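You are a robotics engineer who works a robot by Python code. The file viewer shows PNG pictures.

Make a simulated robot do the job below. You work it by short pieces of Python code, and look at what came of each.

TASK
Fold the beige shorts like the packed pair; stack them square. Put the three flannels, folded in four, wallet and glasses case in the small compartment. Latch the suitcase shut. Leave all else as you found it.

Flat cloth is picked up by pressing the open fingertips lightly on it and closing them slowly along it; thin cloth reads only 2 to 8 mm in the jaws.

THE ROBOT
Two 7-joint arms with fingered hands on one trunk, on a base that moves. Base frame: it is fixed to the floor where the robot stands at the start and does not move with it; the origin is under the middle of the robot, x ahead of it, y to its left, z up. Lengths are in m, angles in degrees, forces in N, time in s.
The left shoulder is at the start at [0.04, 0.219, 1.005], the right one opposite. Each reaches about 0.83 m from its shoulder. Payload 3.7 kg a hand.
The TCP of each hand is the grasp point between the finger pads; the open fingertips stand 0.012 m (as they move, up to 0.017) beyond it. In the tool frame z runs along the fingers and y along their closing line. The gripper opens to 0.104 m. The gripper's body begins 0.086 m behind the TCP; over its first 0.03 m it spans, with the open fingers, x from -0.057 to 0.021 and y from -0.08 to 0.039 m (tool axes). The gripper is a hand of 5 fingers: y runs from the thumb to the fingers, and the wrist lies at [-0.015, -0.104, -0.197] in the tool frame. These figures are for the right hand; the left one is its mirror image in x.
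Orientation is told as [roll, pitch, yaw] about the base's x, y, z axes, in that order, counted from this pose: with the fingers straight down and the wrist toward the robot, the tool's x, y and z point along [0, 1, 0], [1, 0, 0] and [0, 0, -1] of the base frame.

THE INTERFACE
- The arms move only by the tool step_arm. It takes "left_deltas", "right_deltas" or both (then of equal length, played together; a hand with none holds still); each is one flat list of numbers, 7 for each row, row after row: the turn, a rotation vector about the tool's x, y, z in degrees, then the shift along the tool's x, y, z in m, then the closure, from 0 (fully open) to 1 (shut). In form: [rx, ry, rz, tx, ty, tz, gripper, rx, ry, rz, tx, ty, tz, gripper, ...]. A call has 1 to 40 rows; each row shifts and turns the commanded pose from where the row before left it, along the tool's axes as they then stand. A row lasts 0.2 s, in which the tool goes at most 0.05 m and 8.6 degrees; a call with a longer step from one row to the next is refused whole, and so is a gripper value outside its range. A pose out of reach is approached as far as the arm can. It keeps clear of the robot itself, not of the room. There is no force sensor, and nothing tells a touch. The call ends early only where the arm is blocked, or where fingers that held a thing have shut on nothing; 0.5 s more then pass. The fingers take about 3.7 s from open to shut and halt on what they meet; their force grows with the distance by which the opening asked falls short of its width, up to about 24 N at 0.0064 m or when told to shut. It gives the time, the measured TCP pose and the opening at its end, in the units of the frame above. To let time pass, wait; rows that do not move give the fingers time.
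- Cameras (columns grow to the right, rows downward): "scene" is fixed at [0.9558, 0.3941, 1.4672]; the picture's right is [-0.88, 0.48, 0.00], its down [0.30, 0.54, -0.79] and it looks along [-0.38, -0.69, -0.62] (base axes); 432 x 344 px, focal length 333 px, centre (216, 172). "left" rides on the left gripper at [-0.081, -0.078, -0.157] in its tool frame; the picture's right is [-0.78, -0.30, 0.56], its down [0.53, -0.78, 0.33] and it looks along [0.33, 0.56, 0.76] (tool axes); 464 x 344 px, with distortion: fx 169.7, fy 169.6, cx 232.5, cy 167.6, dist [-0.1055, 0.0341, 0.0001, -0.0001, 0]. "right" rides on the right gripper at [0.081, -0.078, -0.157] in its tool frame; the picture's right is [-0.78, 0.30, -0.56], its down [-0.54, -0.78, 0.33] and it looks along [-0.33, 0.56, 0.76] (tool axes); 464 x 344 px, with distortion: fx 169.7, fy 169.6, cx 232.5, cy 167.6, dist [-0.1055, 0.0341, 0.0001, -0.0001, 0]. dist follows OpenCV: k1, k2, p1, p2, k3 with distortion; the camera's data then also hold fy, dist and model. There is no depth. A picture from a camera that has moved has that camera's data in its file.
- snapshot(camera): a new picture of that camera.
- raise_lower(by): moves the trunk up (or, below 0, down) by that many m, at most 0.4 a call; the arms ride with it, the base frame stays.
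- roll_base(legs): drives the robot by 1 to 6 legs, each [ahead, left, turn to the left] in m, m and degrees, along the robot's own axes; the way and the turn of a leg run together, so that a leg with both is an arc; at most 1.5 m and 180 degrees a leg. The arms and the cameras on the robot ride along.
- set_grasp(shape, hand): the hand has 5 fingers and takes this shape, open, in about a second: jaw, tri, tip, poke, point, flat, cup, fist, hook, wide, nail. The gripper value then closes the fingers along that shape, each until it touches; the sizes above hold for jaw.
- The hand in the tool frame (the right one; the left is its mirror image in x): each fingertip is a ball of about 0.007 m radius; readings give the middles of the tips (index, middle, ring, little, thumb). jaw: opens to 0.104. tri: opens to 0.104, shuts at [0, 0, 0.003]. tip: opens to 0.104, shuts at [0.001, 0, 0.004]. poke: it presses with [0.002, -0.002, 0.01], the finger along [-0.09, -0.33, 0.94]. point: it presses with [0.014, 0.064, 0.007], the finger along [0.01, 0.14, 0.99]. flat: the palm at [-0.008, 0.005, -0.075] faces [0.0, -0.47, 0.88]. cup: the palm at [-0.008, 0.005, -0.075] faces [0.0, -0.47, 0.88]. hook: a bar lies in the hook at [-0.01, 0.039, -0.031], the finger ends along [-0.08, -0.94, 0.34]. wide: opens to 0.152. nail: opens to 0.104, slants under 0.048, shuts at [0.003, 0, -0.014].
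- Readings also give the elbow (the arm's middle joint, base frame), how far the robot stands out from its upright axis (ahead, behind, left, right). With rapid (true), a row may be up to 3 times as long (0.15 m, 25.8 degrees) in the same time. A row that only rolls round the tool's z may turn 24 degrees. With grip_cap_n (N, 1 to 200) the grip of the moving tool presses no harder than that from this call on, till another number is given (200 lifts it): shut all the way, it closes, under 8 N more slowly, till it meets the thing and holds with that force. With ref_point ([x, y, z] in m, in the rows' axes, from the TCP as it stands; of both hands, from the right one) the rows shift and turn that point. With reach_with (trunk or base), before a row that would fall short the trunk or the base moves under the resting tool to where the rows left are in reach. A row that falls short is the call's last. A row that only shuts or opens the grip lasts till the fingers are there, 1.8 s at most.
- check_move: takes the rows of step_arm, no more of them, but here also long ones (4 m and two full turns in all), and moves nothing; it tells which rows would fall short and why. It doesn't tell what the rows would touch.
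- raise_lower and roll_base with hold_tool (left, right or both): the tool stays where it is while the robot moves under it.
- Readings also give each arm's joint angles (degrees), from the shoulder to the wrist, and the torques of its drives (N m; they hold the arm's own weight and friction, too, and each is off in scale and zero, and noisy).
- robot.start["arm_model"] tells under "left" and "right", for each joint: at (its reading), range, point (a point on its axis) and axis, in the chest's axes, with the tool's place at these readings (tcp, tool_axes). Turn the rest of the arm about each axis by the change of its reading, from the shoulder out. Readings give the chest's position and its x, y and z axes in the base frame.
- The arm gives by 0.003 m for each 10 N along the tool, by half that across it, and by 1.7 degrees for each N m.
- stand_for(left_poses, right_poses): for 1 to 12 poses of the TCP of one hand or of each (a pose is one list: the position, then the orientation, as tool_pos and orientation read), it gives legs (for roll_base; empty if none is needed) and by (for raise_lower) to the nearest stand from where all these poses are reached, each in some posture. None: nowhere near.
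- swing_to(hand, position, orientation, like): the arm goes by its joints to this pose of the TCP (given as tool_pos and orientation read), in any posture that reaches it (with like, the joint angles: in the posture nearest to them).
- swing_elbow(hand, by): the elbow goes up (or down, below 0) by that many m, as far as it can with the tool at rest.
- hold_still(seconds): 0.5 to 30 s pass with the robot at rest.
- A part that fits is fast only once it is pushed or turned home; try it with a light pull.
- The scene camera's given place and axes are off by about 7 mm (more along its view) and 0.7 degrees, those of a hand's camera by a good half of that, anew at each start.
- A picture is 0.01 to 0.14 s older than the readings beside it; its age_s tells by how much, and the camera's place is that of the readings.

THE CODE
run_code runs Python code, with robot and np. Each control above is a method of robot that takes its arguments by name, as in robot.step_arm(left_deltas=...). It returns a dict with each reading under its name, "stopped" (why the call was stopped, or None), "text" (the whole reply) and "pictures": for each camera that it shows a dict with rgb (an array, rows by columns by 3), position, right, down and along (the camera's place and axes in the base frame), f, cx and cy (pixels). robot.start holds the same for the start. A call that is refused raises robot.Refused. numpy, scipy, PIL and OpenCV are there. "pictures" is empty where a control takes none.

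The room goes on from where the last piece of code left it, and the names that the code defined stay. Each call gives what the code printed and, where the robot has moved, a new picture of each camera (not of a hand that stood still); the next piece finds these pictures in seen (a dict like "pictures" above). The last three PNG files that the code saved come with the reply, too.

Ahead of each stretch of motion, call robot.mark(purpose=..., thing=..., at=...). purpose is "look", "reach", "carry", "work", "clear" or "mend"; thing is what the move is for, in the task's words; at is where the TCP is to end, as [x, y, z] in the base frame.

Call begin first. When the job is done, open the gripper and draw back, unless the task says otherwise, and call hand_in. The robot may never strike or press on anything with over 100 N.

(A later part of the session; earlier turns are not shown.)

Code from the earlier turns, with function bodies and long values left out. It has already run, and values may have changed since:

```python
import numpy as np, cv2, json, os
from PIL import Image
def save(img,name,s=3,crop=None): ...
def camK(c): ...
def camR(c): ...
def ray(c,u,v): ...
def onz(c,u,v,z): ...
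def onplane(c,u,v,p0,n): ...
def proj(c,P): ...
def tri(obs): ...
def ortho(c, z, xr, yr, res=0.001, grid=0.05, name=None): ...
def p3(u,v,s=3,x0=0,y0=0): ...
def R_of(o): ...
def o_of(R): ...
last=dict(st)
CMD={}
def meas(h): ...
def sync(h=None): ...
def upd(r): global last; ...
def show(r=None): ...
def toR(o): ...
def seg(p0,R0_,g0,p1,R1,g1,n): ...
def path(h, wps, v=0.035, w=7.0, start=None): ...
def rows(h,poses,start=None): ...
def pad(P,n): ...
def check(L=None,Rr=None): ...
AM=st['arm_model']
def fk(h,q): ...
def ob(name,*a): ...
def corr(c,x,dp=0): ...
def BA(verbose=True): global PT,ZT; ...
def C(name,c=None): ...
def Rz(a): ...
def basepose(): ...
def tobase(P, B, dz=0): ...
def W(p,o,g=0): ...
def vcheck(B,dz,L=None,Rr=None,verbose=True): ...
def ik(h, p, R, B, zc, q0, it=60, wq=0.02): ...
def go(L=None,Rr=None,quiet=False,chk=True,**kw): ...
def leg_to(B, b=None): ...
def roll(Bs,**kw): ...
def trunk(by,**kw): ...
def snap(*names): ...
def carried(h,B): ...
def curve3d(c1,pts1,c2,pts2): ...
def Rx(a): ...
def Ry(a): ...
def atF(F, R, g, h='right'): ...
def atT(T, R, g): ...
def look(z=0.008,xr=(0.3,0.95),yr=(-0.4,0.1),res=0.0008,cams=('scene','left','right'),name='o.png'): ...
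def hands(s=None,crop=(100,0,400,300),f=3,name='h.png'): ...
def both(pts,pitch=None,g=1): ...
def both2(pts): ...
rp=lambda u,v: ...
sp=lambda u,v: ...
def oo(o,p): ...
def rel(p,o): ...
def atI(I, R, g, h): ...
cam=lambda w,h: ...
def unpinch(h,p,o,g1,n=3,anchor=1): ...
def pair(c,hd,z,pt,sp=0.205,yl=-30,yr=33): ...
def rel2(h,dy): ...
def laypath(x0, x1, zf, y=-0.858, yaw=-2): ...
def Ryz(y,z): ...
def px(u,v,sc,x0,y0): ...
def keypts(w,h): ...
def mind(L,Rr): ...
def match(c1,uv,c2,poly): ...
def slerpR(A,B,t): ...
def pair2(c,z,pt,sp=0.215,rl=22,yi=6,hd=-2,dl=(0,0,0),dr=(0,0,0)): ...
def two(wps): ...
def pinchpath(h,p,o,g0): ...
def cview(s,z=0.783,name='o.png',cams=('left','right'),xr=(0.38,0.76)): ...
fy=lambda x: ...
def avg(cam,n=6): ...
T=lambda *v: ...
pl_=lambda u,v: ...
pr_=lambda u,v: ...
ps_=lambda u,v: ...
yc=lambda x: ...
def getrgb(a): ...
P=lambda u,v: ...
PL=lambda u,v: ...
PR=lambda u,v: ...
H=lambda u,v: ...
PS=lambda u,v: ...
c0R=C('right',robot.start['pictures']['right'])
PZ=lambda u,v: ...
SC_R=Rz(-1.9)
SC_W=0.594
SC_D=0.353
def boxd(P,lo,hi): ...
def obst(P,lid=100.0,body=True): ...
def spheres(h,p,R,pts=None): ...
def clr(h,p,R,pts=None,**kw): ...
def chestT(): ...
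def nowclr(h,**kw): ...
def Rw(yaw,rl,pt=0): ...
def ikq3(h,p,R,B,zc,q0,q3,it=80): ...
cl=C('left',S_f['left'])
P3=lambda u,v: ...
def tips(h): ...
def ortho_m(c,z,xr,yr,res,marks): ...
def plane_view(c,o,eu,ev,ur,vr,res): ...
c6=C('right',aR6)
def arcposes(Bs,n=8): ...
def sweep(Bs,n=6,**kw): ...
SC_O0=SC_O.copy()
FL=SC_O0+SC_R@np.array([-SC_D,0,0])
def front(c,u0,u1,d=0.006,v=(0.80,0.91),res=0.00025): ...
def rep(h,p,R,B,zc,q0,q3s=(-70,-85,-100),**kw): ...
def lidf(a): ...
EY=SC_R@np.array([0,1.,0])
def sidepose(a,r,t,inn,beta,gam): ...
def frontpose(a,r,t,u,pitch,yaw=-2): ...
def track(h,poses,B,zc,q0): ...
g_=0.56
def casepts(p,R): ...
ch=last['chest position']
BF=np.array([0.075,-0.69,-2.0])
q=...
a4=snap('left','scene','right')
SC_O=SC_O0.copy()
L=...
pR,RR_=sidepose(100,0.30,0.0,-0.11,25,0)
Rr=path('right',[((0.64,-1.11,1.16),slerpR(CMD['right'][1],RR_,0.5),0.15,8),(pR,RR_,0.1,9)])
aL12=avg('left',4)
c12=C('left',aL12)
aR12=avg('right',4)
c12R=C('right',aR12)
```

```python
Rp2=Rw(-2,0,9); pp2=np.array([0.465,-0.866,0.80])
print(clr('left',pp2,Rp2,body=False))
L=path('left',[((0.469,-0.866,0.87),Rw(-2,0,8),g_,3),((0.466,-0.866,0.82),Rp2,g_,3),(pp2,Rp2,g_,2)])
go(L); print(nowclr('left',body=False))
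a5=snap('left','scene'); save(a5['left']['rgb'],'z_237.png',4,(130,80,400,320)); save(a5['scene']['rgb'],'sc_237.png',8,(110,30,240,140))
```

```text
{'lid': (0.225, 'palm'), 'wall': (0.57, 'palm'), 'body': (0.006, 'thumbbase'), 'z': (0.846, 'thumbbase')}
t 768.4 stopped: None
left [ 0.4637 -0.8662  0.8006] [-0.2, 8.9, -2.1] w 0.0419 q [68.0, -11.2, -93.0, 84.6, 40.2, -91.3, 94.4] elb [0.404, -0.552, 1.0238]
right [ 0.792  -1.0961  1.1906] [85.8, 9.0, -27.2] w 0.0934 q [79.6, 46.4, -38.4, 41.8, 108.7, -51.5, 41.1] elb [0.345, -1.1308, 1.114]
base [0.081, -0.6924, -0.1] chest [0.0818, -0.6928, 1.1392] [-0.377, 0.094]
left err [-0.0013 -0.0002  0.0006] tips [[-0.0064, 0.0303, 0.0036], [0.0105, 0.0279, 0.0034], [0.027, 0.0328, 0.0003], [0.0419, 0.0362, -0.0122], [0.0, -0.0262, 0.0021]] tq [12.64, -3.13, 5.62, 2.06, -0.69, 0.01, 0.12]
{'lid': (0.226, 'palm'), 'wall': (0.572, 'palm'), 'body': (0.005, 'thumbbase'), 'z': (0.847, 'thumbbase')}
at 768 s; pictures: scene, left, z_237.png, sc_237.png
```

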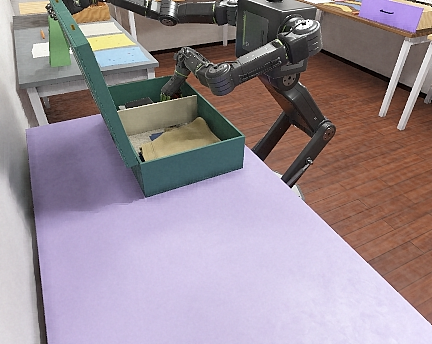

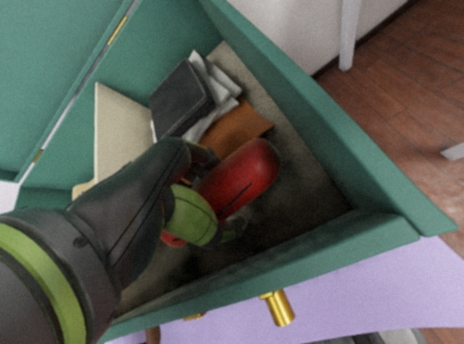

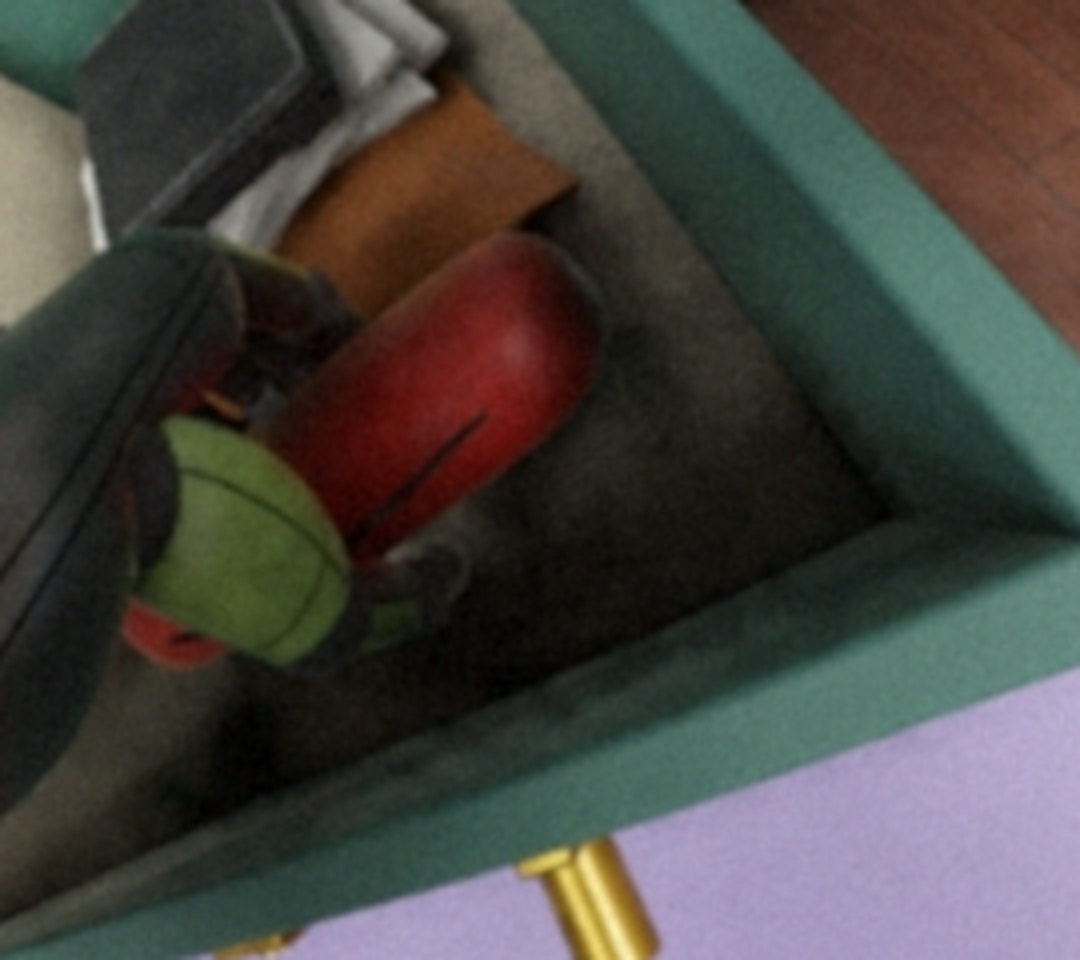

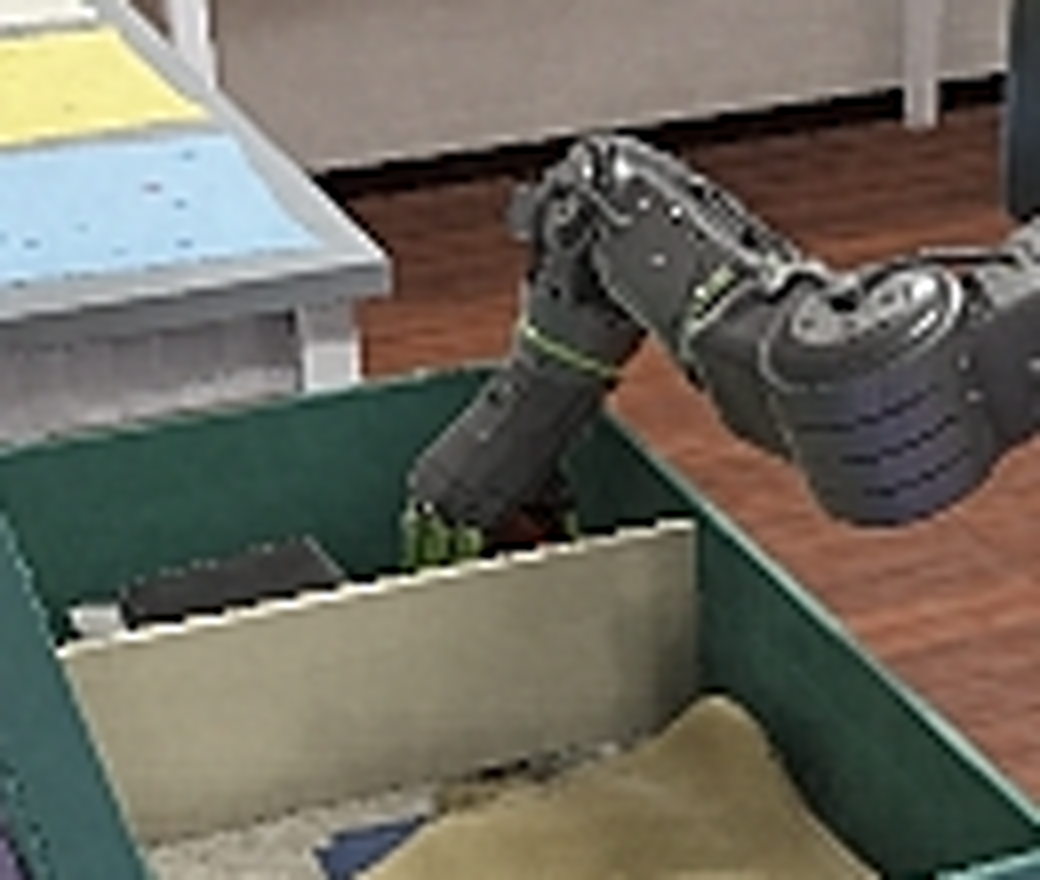

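```python
EX=SC_R@np.array([1.,0,0]); THUMB=np.array([0,-0.06,0.002])
def latchpt(u,z,d): return np.r_[FL[:2],0]-u*EY-d*EX+np.array([0,0,z])
def thumbpose(h,pt,pitch,yaw,rl=0):
    R=Rz(yaw-1.9)@Ry(pitch)@R_of([0,0,0])@Rz(rl)
    return pt-R@THUMB,R
ch=last['chest position']
for B,zc in [((0.0818,-0.6928,-0.1),1.139),((0.0818,-0.6928,-0.1),1.22),((-0.05,-0.68,-2),1.139)]:
  print(B,zc)
  for pitch,yaw in [(-80,20),(-80,45),(-70,45),(-70,60)]:
    for h,sg,pts_ in (('left',-1,[(0.079,0.84),(0.10,0.92)]),('right',1,[(0.515,0.84),(0.494,0.92)])):
        o=[]
        q=[20,60,-60,110,90,-60,0]
        for u,z in pts_:
            p,R=thumbpose(h,latchpt(u,z,0.017),pitch,sg*yaw)
            best=None
            for q0 in (q,[-10,40,-30,100,120,-90,-60],[0,60,-60,120,-60,-70,110],[10,30,-20,90,150,-80,-120]):
                qq,e,pts=ik(h,p,R,B,zc,q0)
                lim=np.array(AM[h]['range']); m=np.min(np.minimum(qq-lim[:,0],lim[:,1]-qq))
                if best is None or (e<0.001,m)>(best[1]<0.001,best[3]): best=(qq,e,pts,m)
            q=best[0]; c=clr(h,p,R,best[2],lid=0)
            o.append('%.3f m%d %s %s'%(best[1],best[3],q.round(0).astype(int).tolist(),min(c['lid'],c['body'])))
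        print('  ',h,pitch,yaw,o)
```

```text
(0.0818, -0.6928, -0.1) 1.139
   left -80 20 ["0.000 m23 [-10, 73, -61, 121, 63, 78, -33] (0.05, 'palm')", "0.000 m6 [-3, 83, -65, 138, -109, -76, 137] (0.051, 'thumbbase')"]
   right -80 20 ["0.000 m19 [-4, 68, -71, 124, -116, -80, 134] (0.05, 'palm')", "0.000 m2 [-45, -16, 18, 141, 126, -46, -112] (0.051, 'thumbbase')"]
   left -80 45 ["0.000 m25 [-24, 3, 33, 110, 132, -77, -95] (0.019, 'palm')", "0.000 m17 [-23, 0, 36, 127, 127, -70, -80] (0.038, 'thumbbase')"]
   right -80 45 ["0.000 m19 [-29, -4, 30, 117, 130, -74, -99] (0.019, 'palm')", "0.000 m10 [-31, -3, 28, 133, 126, -62, -88] (0.038, 'thumbbase')"]
   left -70 45 ["0.000 m26 [-25, 4, 34, 117, 122, -73, -87] (0.011, 'palm')", "0.000 m11 [-24, 6, 34, 132, 118, -65, -71] (0.038, 'thumbbase')"]
   right -70 45 ["0.000 m20 [-32, 1, 28, 123, 121, -65, -92] (0.011, 'palm')", "0.000 m4 [-33, 5, 26, 139, 116, -54, -78] (0.038, 'thumbbase')"]
   left -70 60 ["0.000 m33 [-21, 17, 27, 109, 130, -79, -87] (-0.003, 'palm')", "0.000 m20 [-16, 13, 32, 124, 124, -75, -68] (0.028, 'thumbbase')"]
   right -70 60 ["0.000 m27 [-26, 11, 25, 116, 126, -74, -88] (-0.003, 'palm')", "0.000 m12 [-24, 12, 27, 131, 122, -66, -72] (0.028, 'thumbbase')"]
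(0.0818, -0.6928, -0.1) 1.22
   left -80 20 ["0.000 m38 [-17, 59, -51, 103, 52, 76, -23] (0.05, 'palm')", "0.000 m22 [-17, 68, -52, 122, 60, 73, -35] (0.051, 'thumbbase')"]
   right -80 20 ["0.000 m31 [-34, 40, -27, 106, 34, 62, -18] (0.05, 'palm')", "0.000 m19 [-3, 64, -72, 125, -115, -78, 131] (0.051, 'thumbbase')"]
   left -80 45 ["0.000 m24 [-20, 1, 33, 93, 130, -88, -106] (0.019, 'palm')", "0.000 m22 [-24, -1, 32, 113, 129, -77, -95] (0.038, 'thumbbase')"]
   right -80 45 ["0.000 m18 [-26, -4, 29, 99, 130, -83, -111] (0.019, 'palm')", "0.000 m18 [-31, -5, 26, 118, 129, -72, -102] (0.038, 'thumbbase')"]
   left -70 45 ["0.000 m26 [-23, 4, 30, 101, 124, -79, -102] (0.011, 'palm')", "0.000 m24 [-26, 3, 31, 119, 121, -71, -88] (0.038, 'thumbbase')"]
   right -70 45 ["0.000 m21 [-29, -1, 26, 107, 123, -73, -106] (0.011, 'palm')", "0.000 m19 [-33, 0, 23, 125, 120, -62, -95] (0.038, 'thumbbase')"]
   left -70 60 ["0.000 m27 [-18, 14, 25, 93, 127, -87, -99] (-0.003, 'palm')", "0.000 m32 [-19, 11, 28, 112, 125, -81, -84] (0.028, 'thumbbase')"]
   right -70 60 ["0.000 m31 [-23, 9, 22, 101, 125, -81, -101] (-0.003, 'palm')", "0.000 m25 [-26, 9, 23, 118, 123, -72, -88] (0.028, 'thumbbase')"]
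(-0.05, -0.68, -2) 1.139
   left -80 20 ["0.000 m34 [-4, 60, -42, 110, 65, 56, -25] (0.05, 'palm')", "0.000 m19 [-6, 63, -33, 125, 78, 47, -37] (0.051, 'thumbbase')"]
   right -80 20 ["0.000 m32 [-13, 44, -26, 111, 51, 41, -21] (0.05, 'palm')", "0.000 m17 [-16, -3, 11, 126, 110, -30, -97] (0.051, 'thumbbase')"]
   left -80 45 ["0.000 m27 [-3, 5, 28, 96, 123, -72, -93] (0.019, 'palm')", "0.000 m30 [-4, 7, 25, 111, 118, -60, -80] (0.038, 'thumbbase')"]
   right -80 45 ["0.000 m25 [-5, 2, 23, 99, 121, -68, -96] (0.019, 'palm')", "0.000 m28 [-5, 6, 18, 114, 117, -55, -83] (0.038, 'thumbbase')"]
   left -70 45 ["0.000 m33 [-6, 11, 23, 102, 116, -63, -86] (0.011, 'palm')", "0.000 m27 [-4, 13, 22, 116, 108, -55, -69] (0.038, 'thumbbase')"]
   right -70 45 ["0.000 m31 [-7, 9, 18, 106, 114, -58, -87] (0.011, 'palm')", "0.000 m24 [-6, 17, 12, 119, 108, -45, -71] (0.038, 'thumbbase')"]
   left -70 60 ["0.000 m38 [2, 17, 20, 91, 121, -77, -84] (-0.003, 'palm')", "0.000 m38 [5, 17, 21, 105, 116, -71, -69] (0.028, 'thumbbase')"]
   right -70 60 ["0.000 m37 [1, 15, 16, 95, 119, -72, -85] (-0.003, 'palm')", "0.000 m35 [3, 18, 13, 109, 116, -62, -71] (0.028, 'thumbbase')"]
at 768 s; pictures: none, as the robot has not moved
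```

```python
robot.mark(purpose='clear',thing='glasses case',at=[0.47,-0.80,0.97])
L=path('left',[((0.466,-0.866,0.80),Rp2,0.42,1),((0.467,-0.866,0.803),Rp2,0.30,1),((0.467,-0.866,0.803),Rp2,0.28,1),((0.469,-0.866,0.835),Rp2,0.28,2),((0.474,-0.86,0.92),Rw(-2,0,4),0.28,3),((0.478,-0.80,0.98),Rw(-8,0,-4),0.25,3)])
try: go(L)
except RuntimeError as e: print(e)
aL13=avg('left',5); c13=C('left',aL13)
save(aL13['rgb'],'z_238.png',3)
Image.fromarray(ortho(c13,0.80,(0.38,0.76),(-0.99,-0.74),0.0004)).save('o_238.png')
```

```text
t 771.3 stopped: None
left [ 0.4769 -0.7999  0.9811] [-0.1, -4.1, -7.8] w 0.0766 q [94.2, 1.4, -87.3, 110.4, 54.1, -98.2, 97.9] elb [0.4362, -0.4829, 1.164]
right [ 0.7922 -1.0958  1.191 ] [85.8, 9.0, -27.2] w 0.0934 q [79.7, 46.3, -38.3, 41.5, 108.8, -51.6, 40.9] elb [0.345, -1.1301, 1.1151]
base [0.0809, -0.6923, -0.1] chest [0.0816, -0.692, 1.1396] [-0.377, 0.094]
left err [-0.0011  0.0001  0.0011] tips [[-0.0061, 0.045, 0.0038], [0.0107, 0.0455, 0.004], [0.0267, 0.0463, 0.0007], [0.0412, 0.0465, -0.0142], [-0.0002, -0.0473, 0.0039]] tq [13.31, 0.07, 6.08, -0.67, -0.76, -0.15, 0.05]
at 771 s; pictures: scene, left, z_238.png, o_238.png
```

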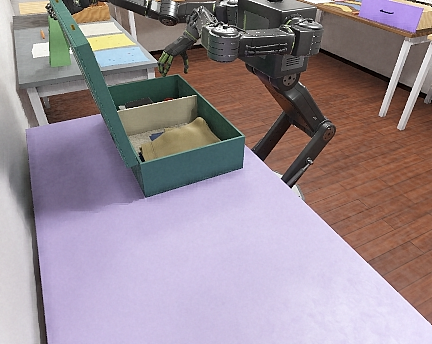

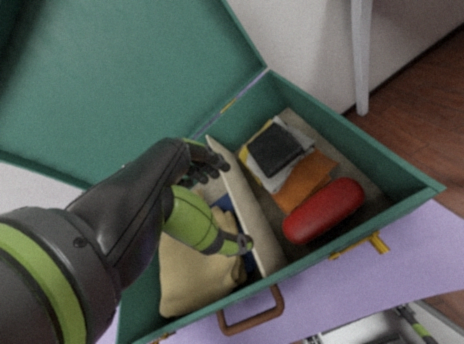

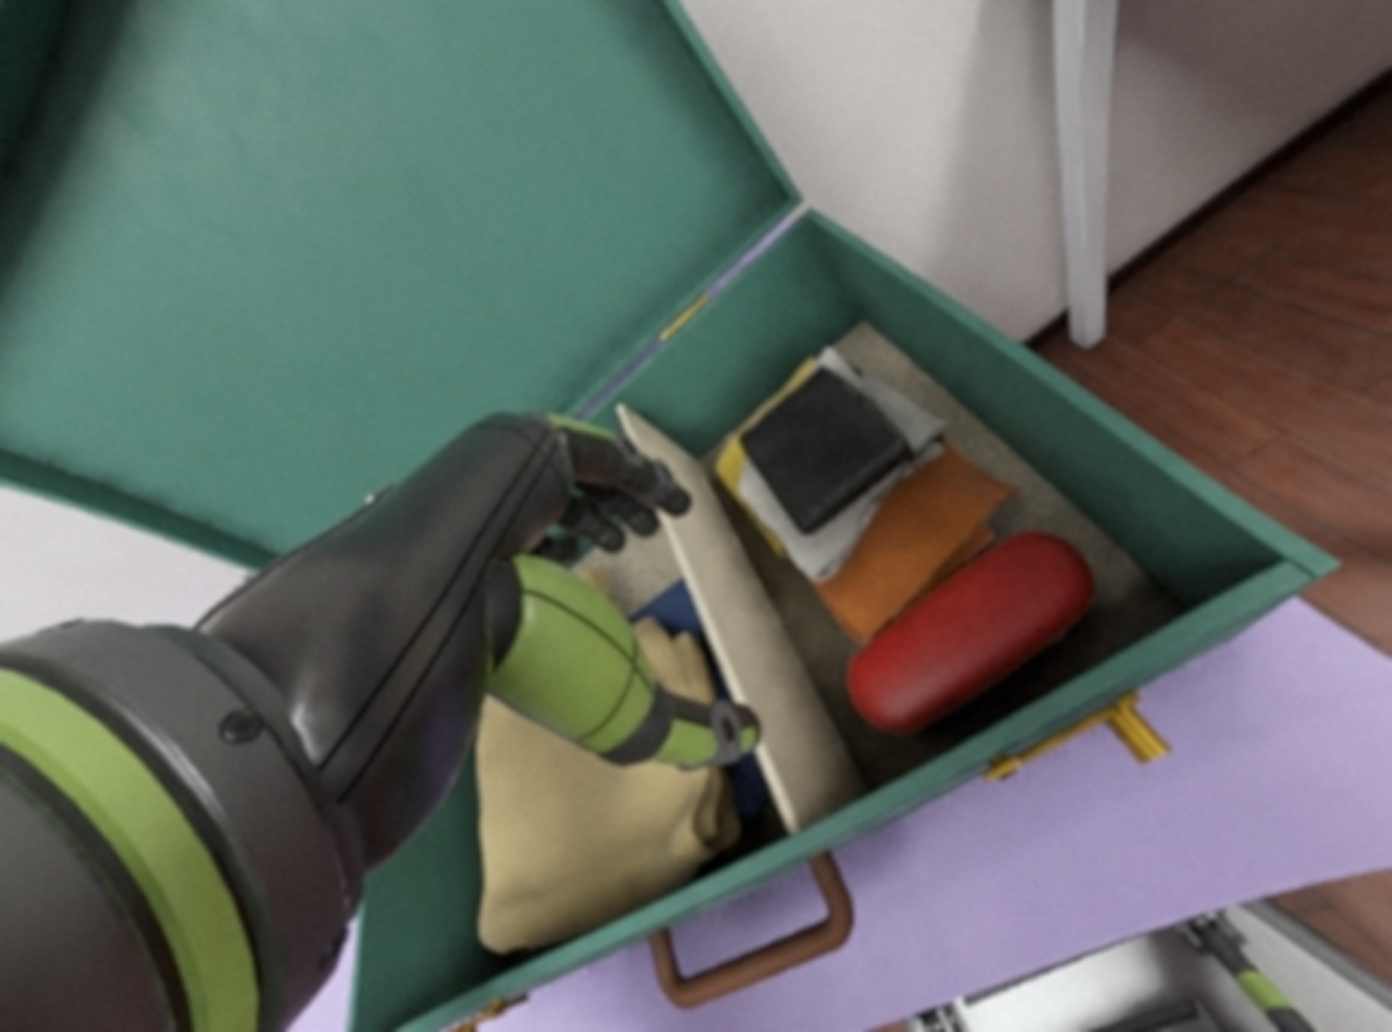

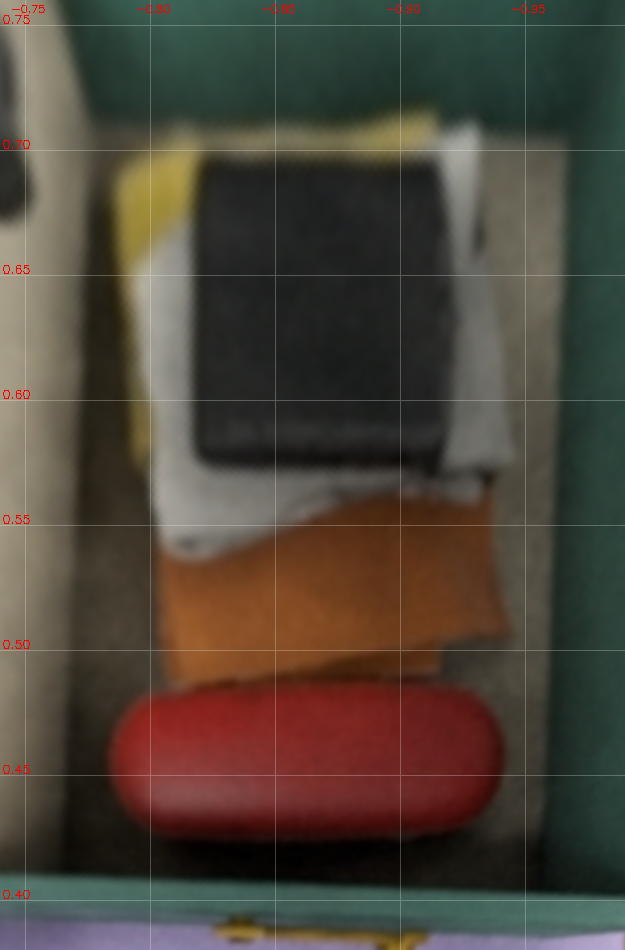

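```python
pLpre,RLpre=thumbpose('left',latchpt(0.035,0.865,0.085),-78,-42); print(pLpre,o_of(RLpre))
Rmid=Rz(-32)@Ry(-12)@R_of([0,0,0])
L=path('left',[((0.53,-0.52,1.02),Rmid,0.1,8)])
L2=path('left',[((0.47,-0.42,1.02),Rz(-48)@Ry(-38)@R_of([0,0,0]),0.0,5),((0.38,-0.39,0.98),Rz(-48)@Ry(-62)@R_of([0,0,0]),0.0,5),(pLpre,RLpre,0.0,4)],start=L[-1])
t=check(L+L2,None)
```

```text
[ 0.3317 -0.4168  0.9241] [ -0.  -78.  -43.9]
left hand would fall short: row 21, 22 (row 21: joint 2, 3, 5 at its end (1 is at the shoulder); short by 0.015 m and 3.0 degrees; another posture of the arm reaches the last pose; with reach_with the robot looks for a place from which the rows are in reach)
left fingertips at the last pose, as now bent (base frame): [[0.335, -0.431, 0.967], [0.347, -0.419, 0.968], [0.355, -0.404, 0.969], [0.356, -0.384, 0.972], [0.325, -0.413, 0.878]]
at 771 s; pictures: scene
```

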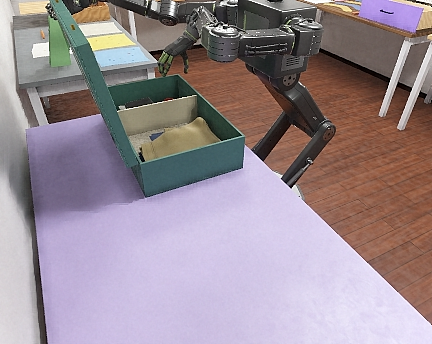

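```python
robot.mark(purpose='reach',thing='suitcase latch',at=[0.332,-0.417,0.924])
go(L)
aL14=avg('left',6); c14=C('left',aL14)
save(aL14['rgb'],'z_239.png',3)
c0S=C('scene',robot.start['pictures']['scene'])
xr,yr=(0.38,0.78),(-0.78,-0.37)
Image.fromarray(np.vstack([np.hstack([ortho(c,z,xr,yr,0.0007) for c,z in ((c14,0.82),(c6,0.82),(cl,0.82))]),np.hstack([ortho(c,z,xr,yr,0.0007) for c,z in ((c0R,0.795),(c0S,0.795),(c13,0.80))])])).save('o_239.png')
```

```text
t 774.0 stopped: None
left [ 0.528  -0.5202  1.0205] [0.0, -12.2, -31.9] w 0.0931 q [92.3, 67.8, -81.2, 129.1, 70.3, -55.9, 36.8] elb [0.258, -0.1849, 1.1491]
right [ 0.7919 -1.0951  1.1913] [85.8, 9.0, -27.2] w 0.0934 q [79.7, 46.2, -38.2, 41.1, 108.9, -51.7, 40.5] elb [0.345, -1.1301, 1.1151]
base [0.0809, -0.6924, -0.1] chest [0.081, -0.6903, 1.14] [-0.377, 0.094]
left err [-0.002  -0.0002  0.0005] tips [[-0.007, 0.0547, 0.0044], [0.0109, 0.0528, 0.0036], [0.0268, 0.0535, -0.0006], [0.0433, 0.0538, -0.0165], [-0.0005, -0.0549, 0.0034]] tq [9.58, -0.7, 5.96, -0.56, -0.57, 0.77, 0.14]
at 774 s; pictures: scene, left, z_239.png, o_239.png
```

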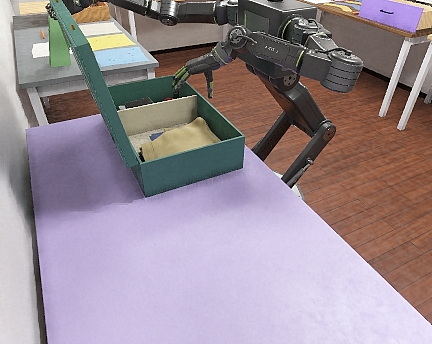

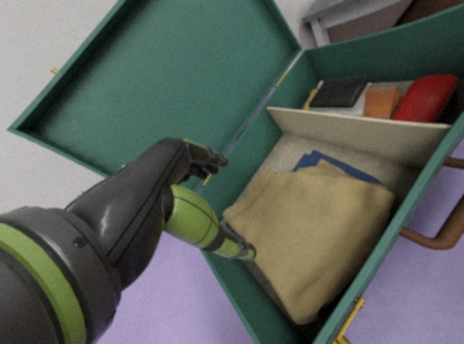

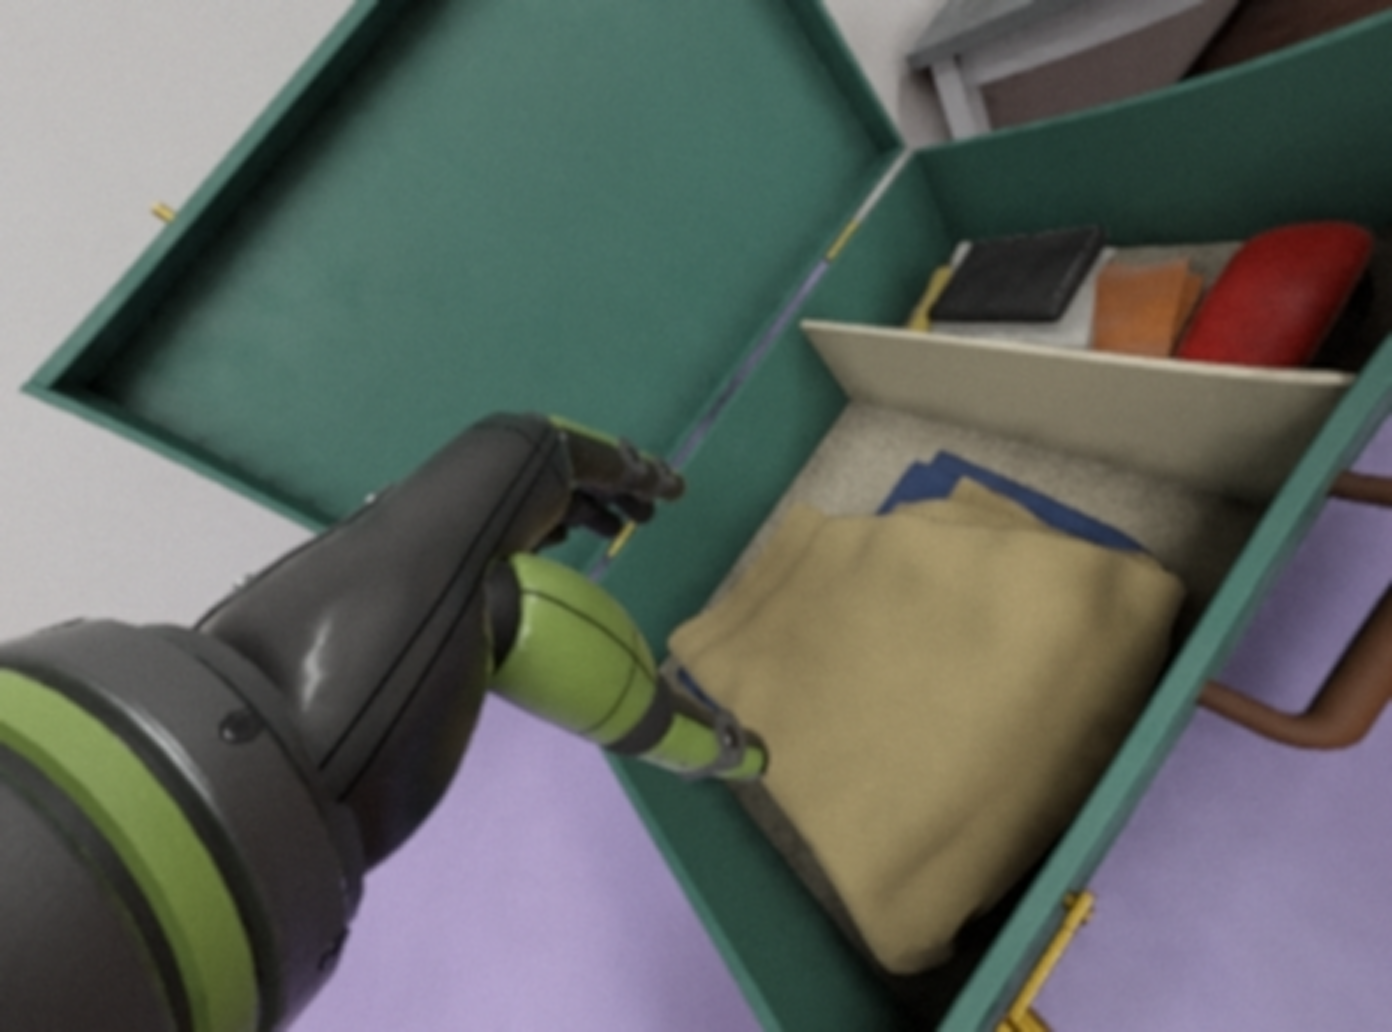

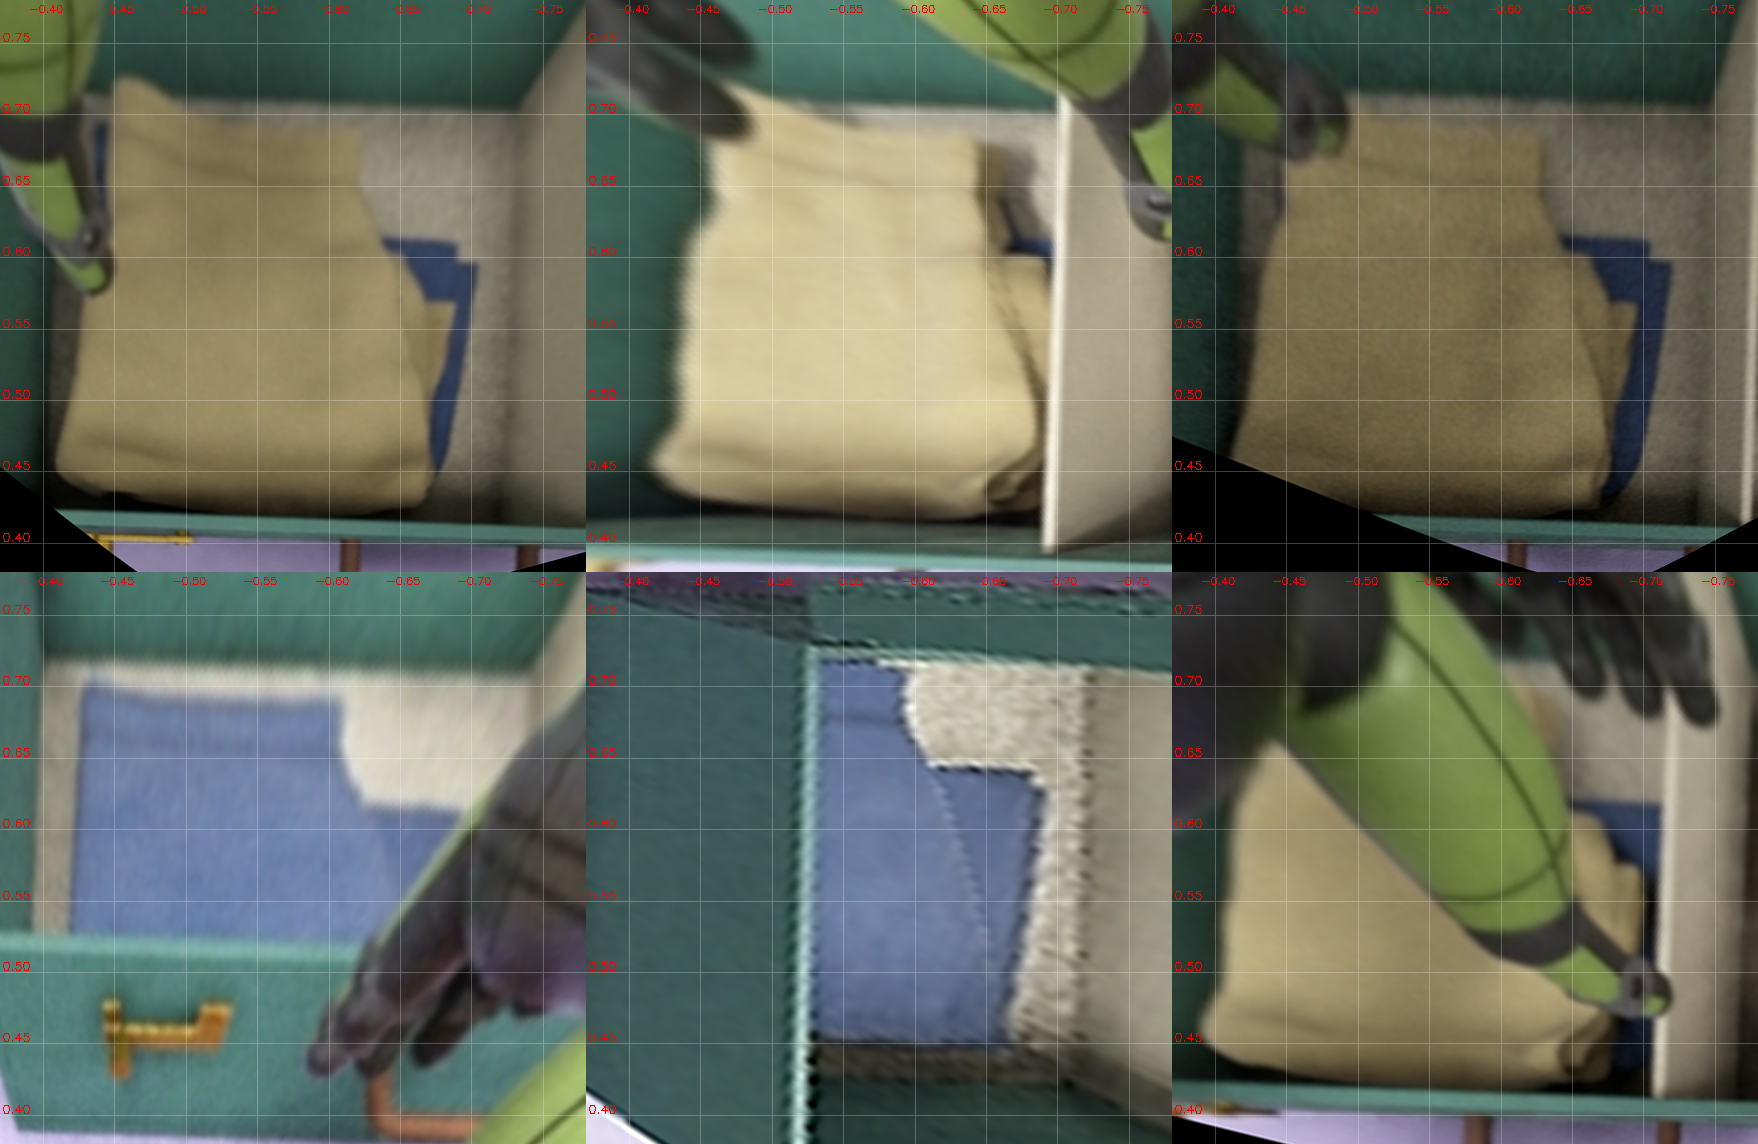

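```python
def arcpts(h,angs,up,zp,rad=0.0526,lag=14.0,a0=-14.3,d=0.017):
    sg=-1 if h=='left' else 1   # outward direction in u
    return [latchpt(up+sg*rad*np.cos(np.radians(a+a0-lag)),zp+rad*np.sin(np.radians(a+a0-lag)),d) for a in angs]
for pitch,yaw in [(-80,0),(-80,-15),(-80,-30),(-70,0),(-70,-15),(-70,-30),(-62,-15),(-62,-30),(-70,15)]:
    pre=thumbpose('left',latchpt(0.07,0.845,0.075),pitch,yaw)
    P_=path('left',[((0.44,-0.43,1.01),slerpR(CMD['left'][1],pre[1],0.55),0,5),((0.35,-0.43,0.96),slerpR(CMD['left'][1],pre[1],0.9),0,5),(pre[0],pre[1],0,3)]+[(*thumbpose('left',pt,pitch,yaw),0,2) for pt in arcpts('left',(-5,30,60,92),0.127,0.869)])
    t=robot.check_move(left_deltas=rows('left',P_))['text'].split('\n')[0]
    print(pitch,yaw,t[:200])
```

```text
-80 0 left hand would fall short: row 2, 3, 4, 5, 6, 7, 8, 9, 10, 11, 12, 13 (row 2: joint 4 at its end (1 is at the shoulder); short by 0.004 m and 1.0 degrees; another posture of the arm reaches the last 
-80 -15 left hand would fall short: row 3, 4, 5, 6, 7, 8, 9, 10, 11, 12, 13 (row 3: joint 4 at its end (1 is at the shoulder); short by 0.02 m and 6.0 degrees; another posture of the arm reaches the last pose
-80 -30 every row is in reach
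-70 0 left hand would fall short: row 3, 4, 5, 6, 7, 8, 9, 10, 11, 12, 13 (row 3: joint 4 at its end (1 is at the shoulder); short by 0.026 m and 7.0 degrees; the last pose is in reach with the trunk moved 
-70 -15 left hand would fall short: row 3, 4, 5, 6, 7, 8, 9, 10, 11, 12, 13 (row 3: joint 4 at its end (1 is at the shoulder); short by 0.016 m and 4.0 degrees; the last pose is in reach with the trunk moved 
-70 -30 every row is in reach
-62 -15 left hand would fall short: row 3, 4, 5, 6, 7, 8, 9, 10, 11, 12, 13 (row 3: joint 4 at its end (1 is at the shoulder); short by 0.012 m and 3.0 degrees; the last pose is in reach with the trunk moved 
-62 -30 left hand would fall short: row 5, 6, 7, 8, 9, 10 (row 5: joint 4 at its end (1 is at the shoulder); short by 0.026 m and 6.0 degrees; another posture of the arm reaches the last pose; with reach_with
-70 15 left hand would fall short: row 2, 3, 4, 5, 6, 7, 8, 9, 10, 11, 12, 13 (row 2: joint 4 at its end (1 is at the shoulder); short by 0.007 m and 2.0 degrees; the last pose is in reach with the trunk mov
at 774 s; pictures: scene
```

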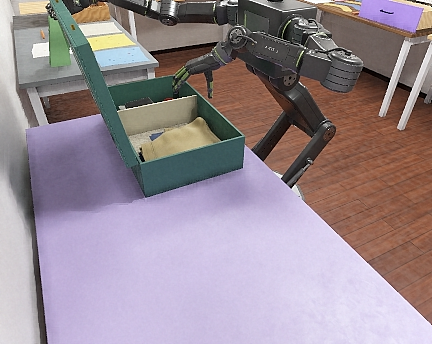

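```python
c4R=C('right',a4['right'])
print('top inner',tri([(c12R,*P3(430,678)),(c4R,*H(1479,168))]))
print('hinge-end inner',tri([(c12R,*P3(925,880)),(c4R,*H(1298,377))]))
print('body BR',tri([(c12R,*P3(932,893)),(c4R,*H(1296,384))]),onz(c4R,*H(1296,384),0.896),onz(c13,*P3(812,208),0.896),onz(c12,*P3(716,160),0.896))
print('body FR',onz(c13,*P3(1340,567),0.896),onz(c12,*P3(1124,688),0.896))
print('pin tip',tri([(c12R,*P3(347,740)),(c4R,*H(1401,78))]))
def onplane(c,u,v,o,n):
    a,r=ray(c,u,v); return a+r*((o-a)@n)/(r@n)
oR=SC_O-SC_W*EY
for nm,uv in (('top inner',(430,678)),('top outer',(463,613)),('hinge inner',(925,880)),('hinge outer',(912,832))):
    q=onplane(c12R,*P3(*uv),oR,EY); print(nm,q.round(4),((q-oR)@SC_R).round(4))
e1,e3=lidf(100); print('model',oR+SC_D*e1,oR+SC_D*e1+0.034*e3)
```

```text
top inner (array([ 0.8047, -0.9863,  1.2497]), [0.0001, 0.0001])
hinge-end inner (array([ 0.7514, -0.9843,  0.8997]), [0.0016, 0.0016])
body BR (array([ 0.7424, -0.986 ,  0.8969]), [0.0002, 0.0002]) [ 0.7431 -0.9863  0.896 ] [ 0.7351 -0.9821  0.896 ] [ 0.7356 -0.9825  0.896 ]
body FR [ 0.3856 -0.9694  0.896 ] [ 0.3862 -0.9701  0.896 ]
pin tip (array([ 0.8272, -0.8612,  1.2605]), [0.0004, 0.0004])
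top inner [ 0.8056 -0.9847  1.2493] [0.0624 0.     0.3533]
top outer [ 0.8438 -0.986   1.2438] [0.1006 0.     0.3478]
hinge inner [ 0.7514 -0.9829  0.8945] [ 0.0081  0.     -0.0015]
hinge outer [ 0.7833 -0.984   0.8896] [ 0.04    0.     -0.0064]
model [ 0.8046 -0.9847  1.2436] [ 0.838  -0.9858  1.2377]
at 774 s; pictures: none, as the robot has not moved
```

```python
H0=SC_O+0.004*EX+np.array([0,-0.002,-0.002])
def sidepose(a,r,t,inn,beta,gam=0):
    e1,e3=lidf(a); p=H0+(-SC_W+inn)*EY+r*e1+t*e3
    return p,np.stack([e1,e3,EY],1)@Rx(-beta)@Ry(gam)
pre=thumbpose('left',latchpt(0.07,0.845,0.08),-76,-30)
L=path('left',[((0.44,-0.43,1.01),slerpR(CMD['left'][1],pre[1],0.55),0,5),((0.35,-0.43,0.96),slerpR(CMD['left'][1],pre[1],0.9),0,5),(pre[0],pre[1],0,3)])
Rr=path('right',[(*sidepose(98.7,0.315,0.014,-0.04,18),0.1,4),(*sidepose(98.7,0.315,0.014,0.03,15),0.15,4)])
arc=[(*sidepose(a,0.315,0.012,0.03,b),0.42,n) for a,b,n in [(98.7,15,2),(90,14,3),(80,11,3),(70,8,2),(60,5,2),(50,1,2),(40,-3,2),(30,-6,2),(20,-10,2),(12,-12,2),(7,-13,3)]]
t=check(None,Rr+path('right',arc,start=Rr[-1])[:30]); t=check(L,Rr)
for p,R,g in L[3::2]: print(p.round(3),clr('left',p,R)['body'],obst(np.array([p+R@THUMB]))['body'].round(3))
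```

```text
every row is in reach
right fingertips at the last pose, as now bent (base frame): [[0.436, -0.928, 0.997], [0.453, -0.928, 0.995], [0.47, -0.932, 0.994], [0.485, -0.95, 0.996], [0.429, -0.953, 0.892]]
every row is in reach
left fingertips at the last pose, as now bent (base frame): [[0.347, -0.466, 0.955], [0.357, -0.451, 0.954], [0.362, -0.435, 0.956], [0.356, -0.413, 0.96], [0.328, -0.446, 0.85]]
right fingertips at the last pose, as now bent (base frame): [[0.861, -0.968, 1.203], [0.858, -0.968, 1.186], [0.855, -0.971, 1.169], [0.847, -0.988, 1.155], [0.757, -0.938, 1.213]]
[ 0.458 -0.448  1.012] (0.114, 'thumbbase') [0.076]
[ 0.422 -0.43   1.   ] (0.098, 'thumbbase') [0.058]
[ 0.386 -0.43   0.98 ] (0.095, 'thumbbase') [0.056]
[ 0.35 -0.43  0.96] (0.109, 'thumbbase') [0.075]
[ 0.342 -0.444  0.922] (0.107, 'thumbbase') [0.078]
at 774 s; pictures: scene
```

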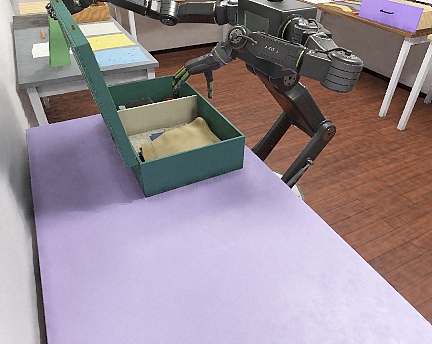

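```python
robot.mark(purpose='reach',thing='suitcase lid',at=Rr[-1][0].round(3).tolist())
go(L,Rr,grip_cap_n=8); print(nowclr('left'),nowclr('right'))
aL15=avg('left',8); c15=C('left',aL15); aR15=avg('right',3)
save(aL15['rgb'],'z_240.png',3); save(aR15['rgb'],'zr_240.png',3)
```

```text
t 778.0 stopped: None
left [ 0.3373 -0.4515  0.9038] [-0.1, -76.0, -31.5] w 0.099 q [58.6, 80.8, -144.9, 123.4, 60.1, 91.7, -32.9] elb [0.165, -0.1601, 1.093]
right [ 0.8079 -0.9557  1.2048] [87.8, 8.3, -17.0] w 0.0865 q [79.0, 36.9, -38.9, 48.0, 106.2, -48.6, 46.2] elb [0.3769, -1.0899, 1.105]
base [0.0809, -0.6924, -0.1] chest [0.0802, -0.6893, 1.1391] [-0.377, 0.094]
left err [-0.0013 -0.0002  0.0001] tips [[-0.0056, 0.0549, 0.0035], [0.011, 0.0588, 0.004], [0.0279, 0.0594, 0.0002], [0.0423, 0.0567, -0.0193], [-0.0007, -0.0606, 0.0014]] tq [2.28, 4.41, 1.09, 3.54, -0.55, 0.85, 0.05]
right err [-0.0019  0.0012  0.0015] tips [[0.0063, 0.0506, 0.0042], [-0.0116, 0.0512, 0.0033], [-0.028, 0.0519, 0.0002], [-0.0423, 0.0488, -0.0151], [-0.0001, -0.0522, 0.0026]] tq [18.48, 1.77, 3.75, 3.74, 0.52, 0.87, -0.06]
{'lid': (0.456, 'palm'), 'wall': (0.8, 'palm'), 'body': (0.11, 'palm'), 'z': (0.804, 'fore')} {'lid': (0.032, 'thumbbase'), 'wall': (0.26, 'palm'), 'body': (0.18, 'upper'), 'z': (1.047, 'upper')}
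at 778 s; pictures: scene, right, left, z_240.png, zr_240.png
```

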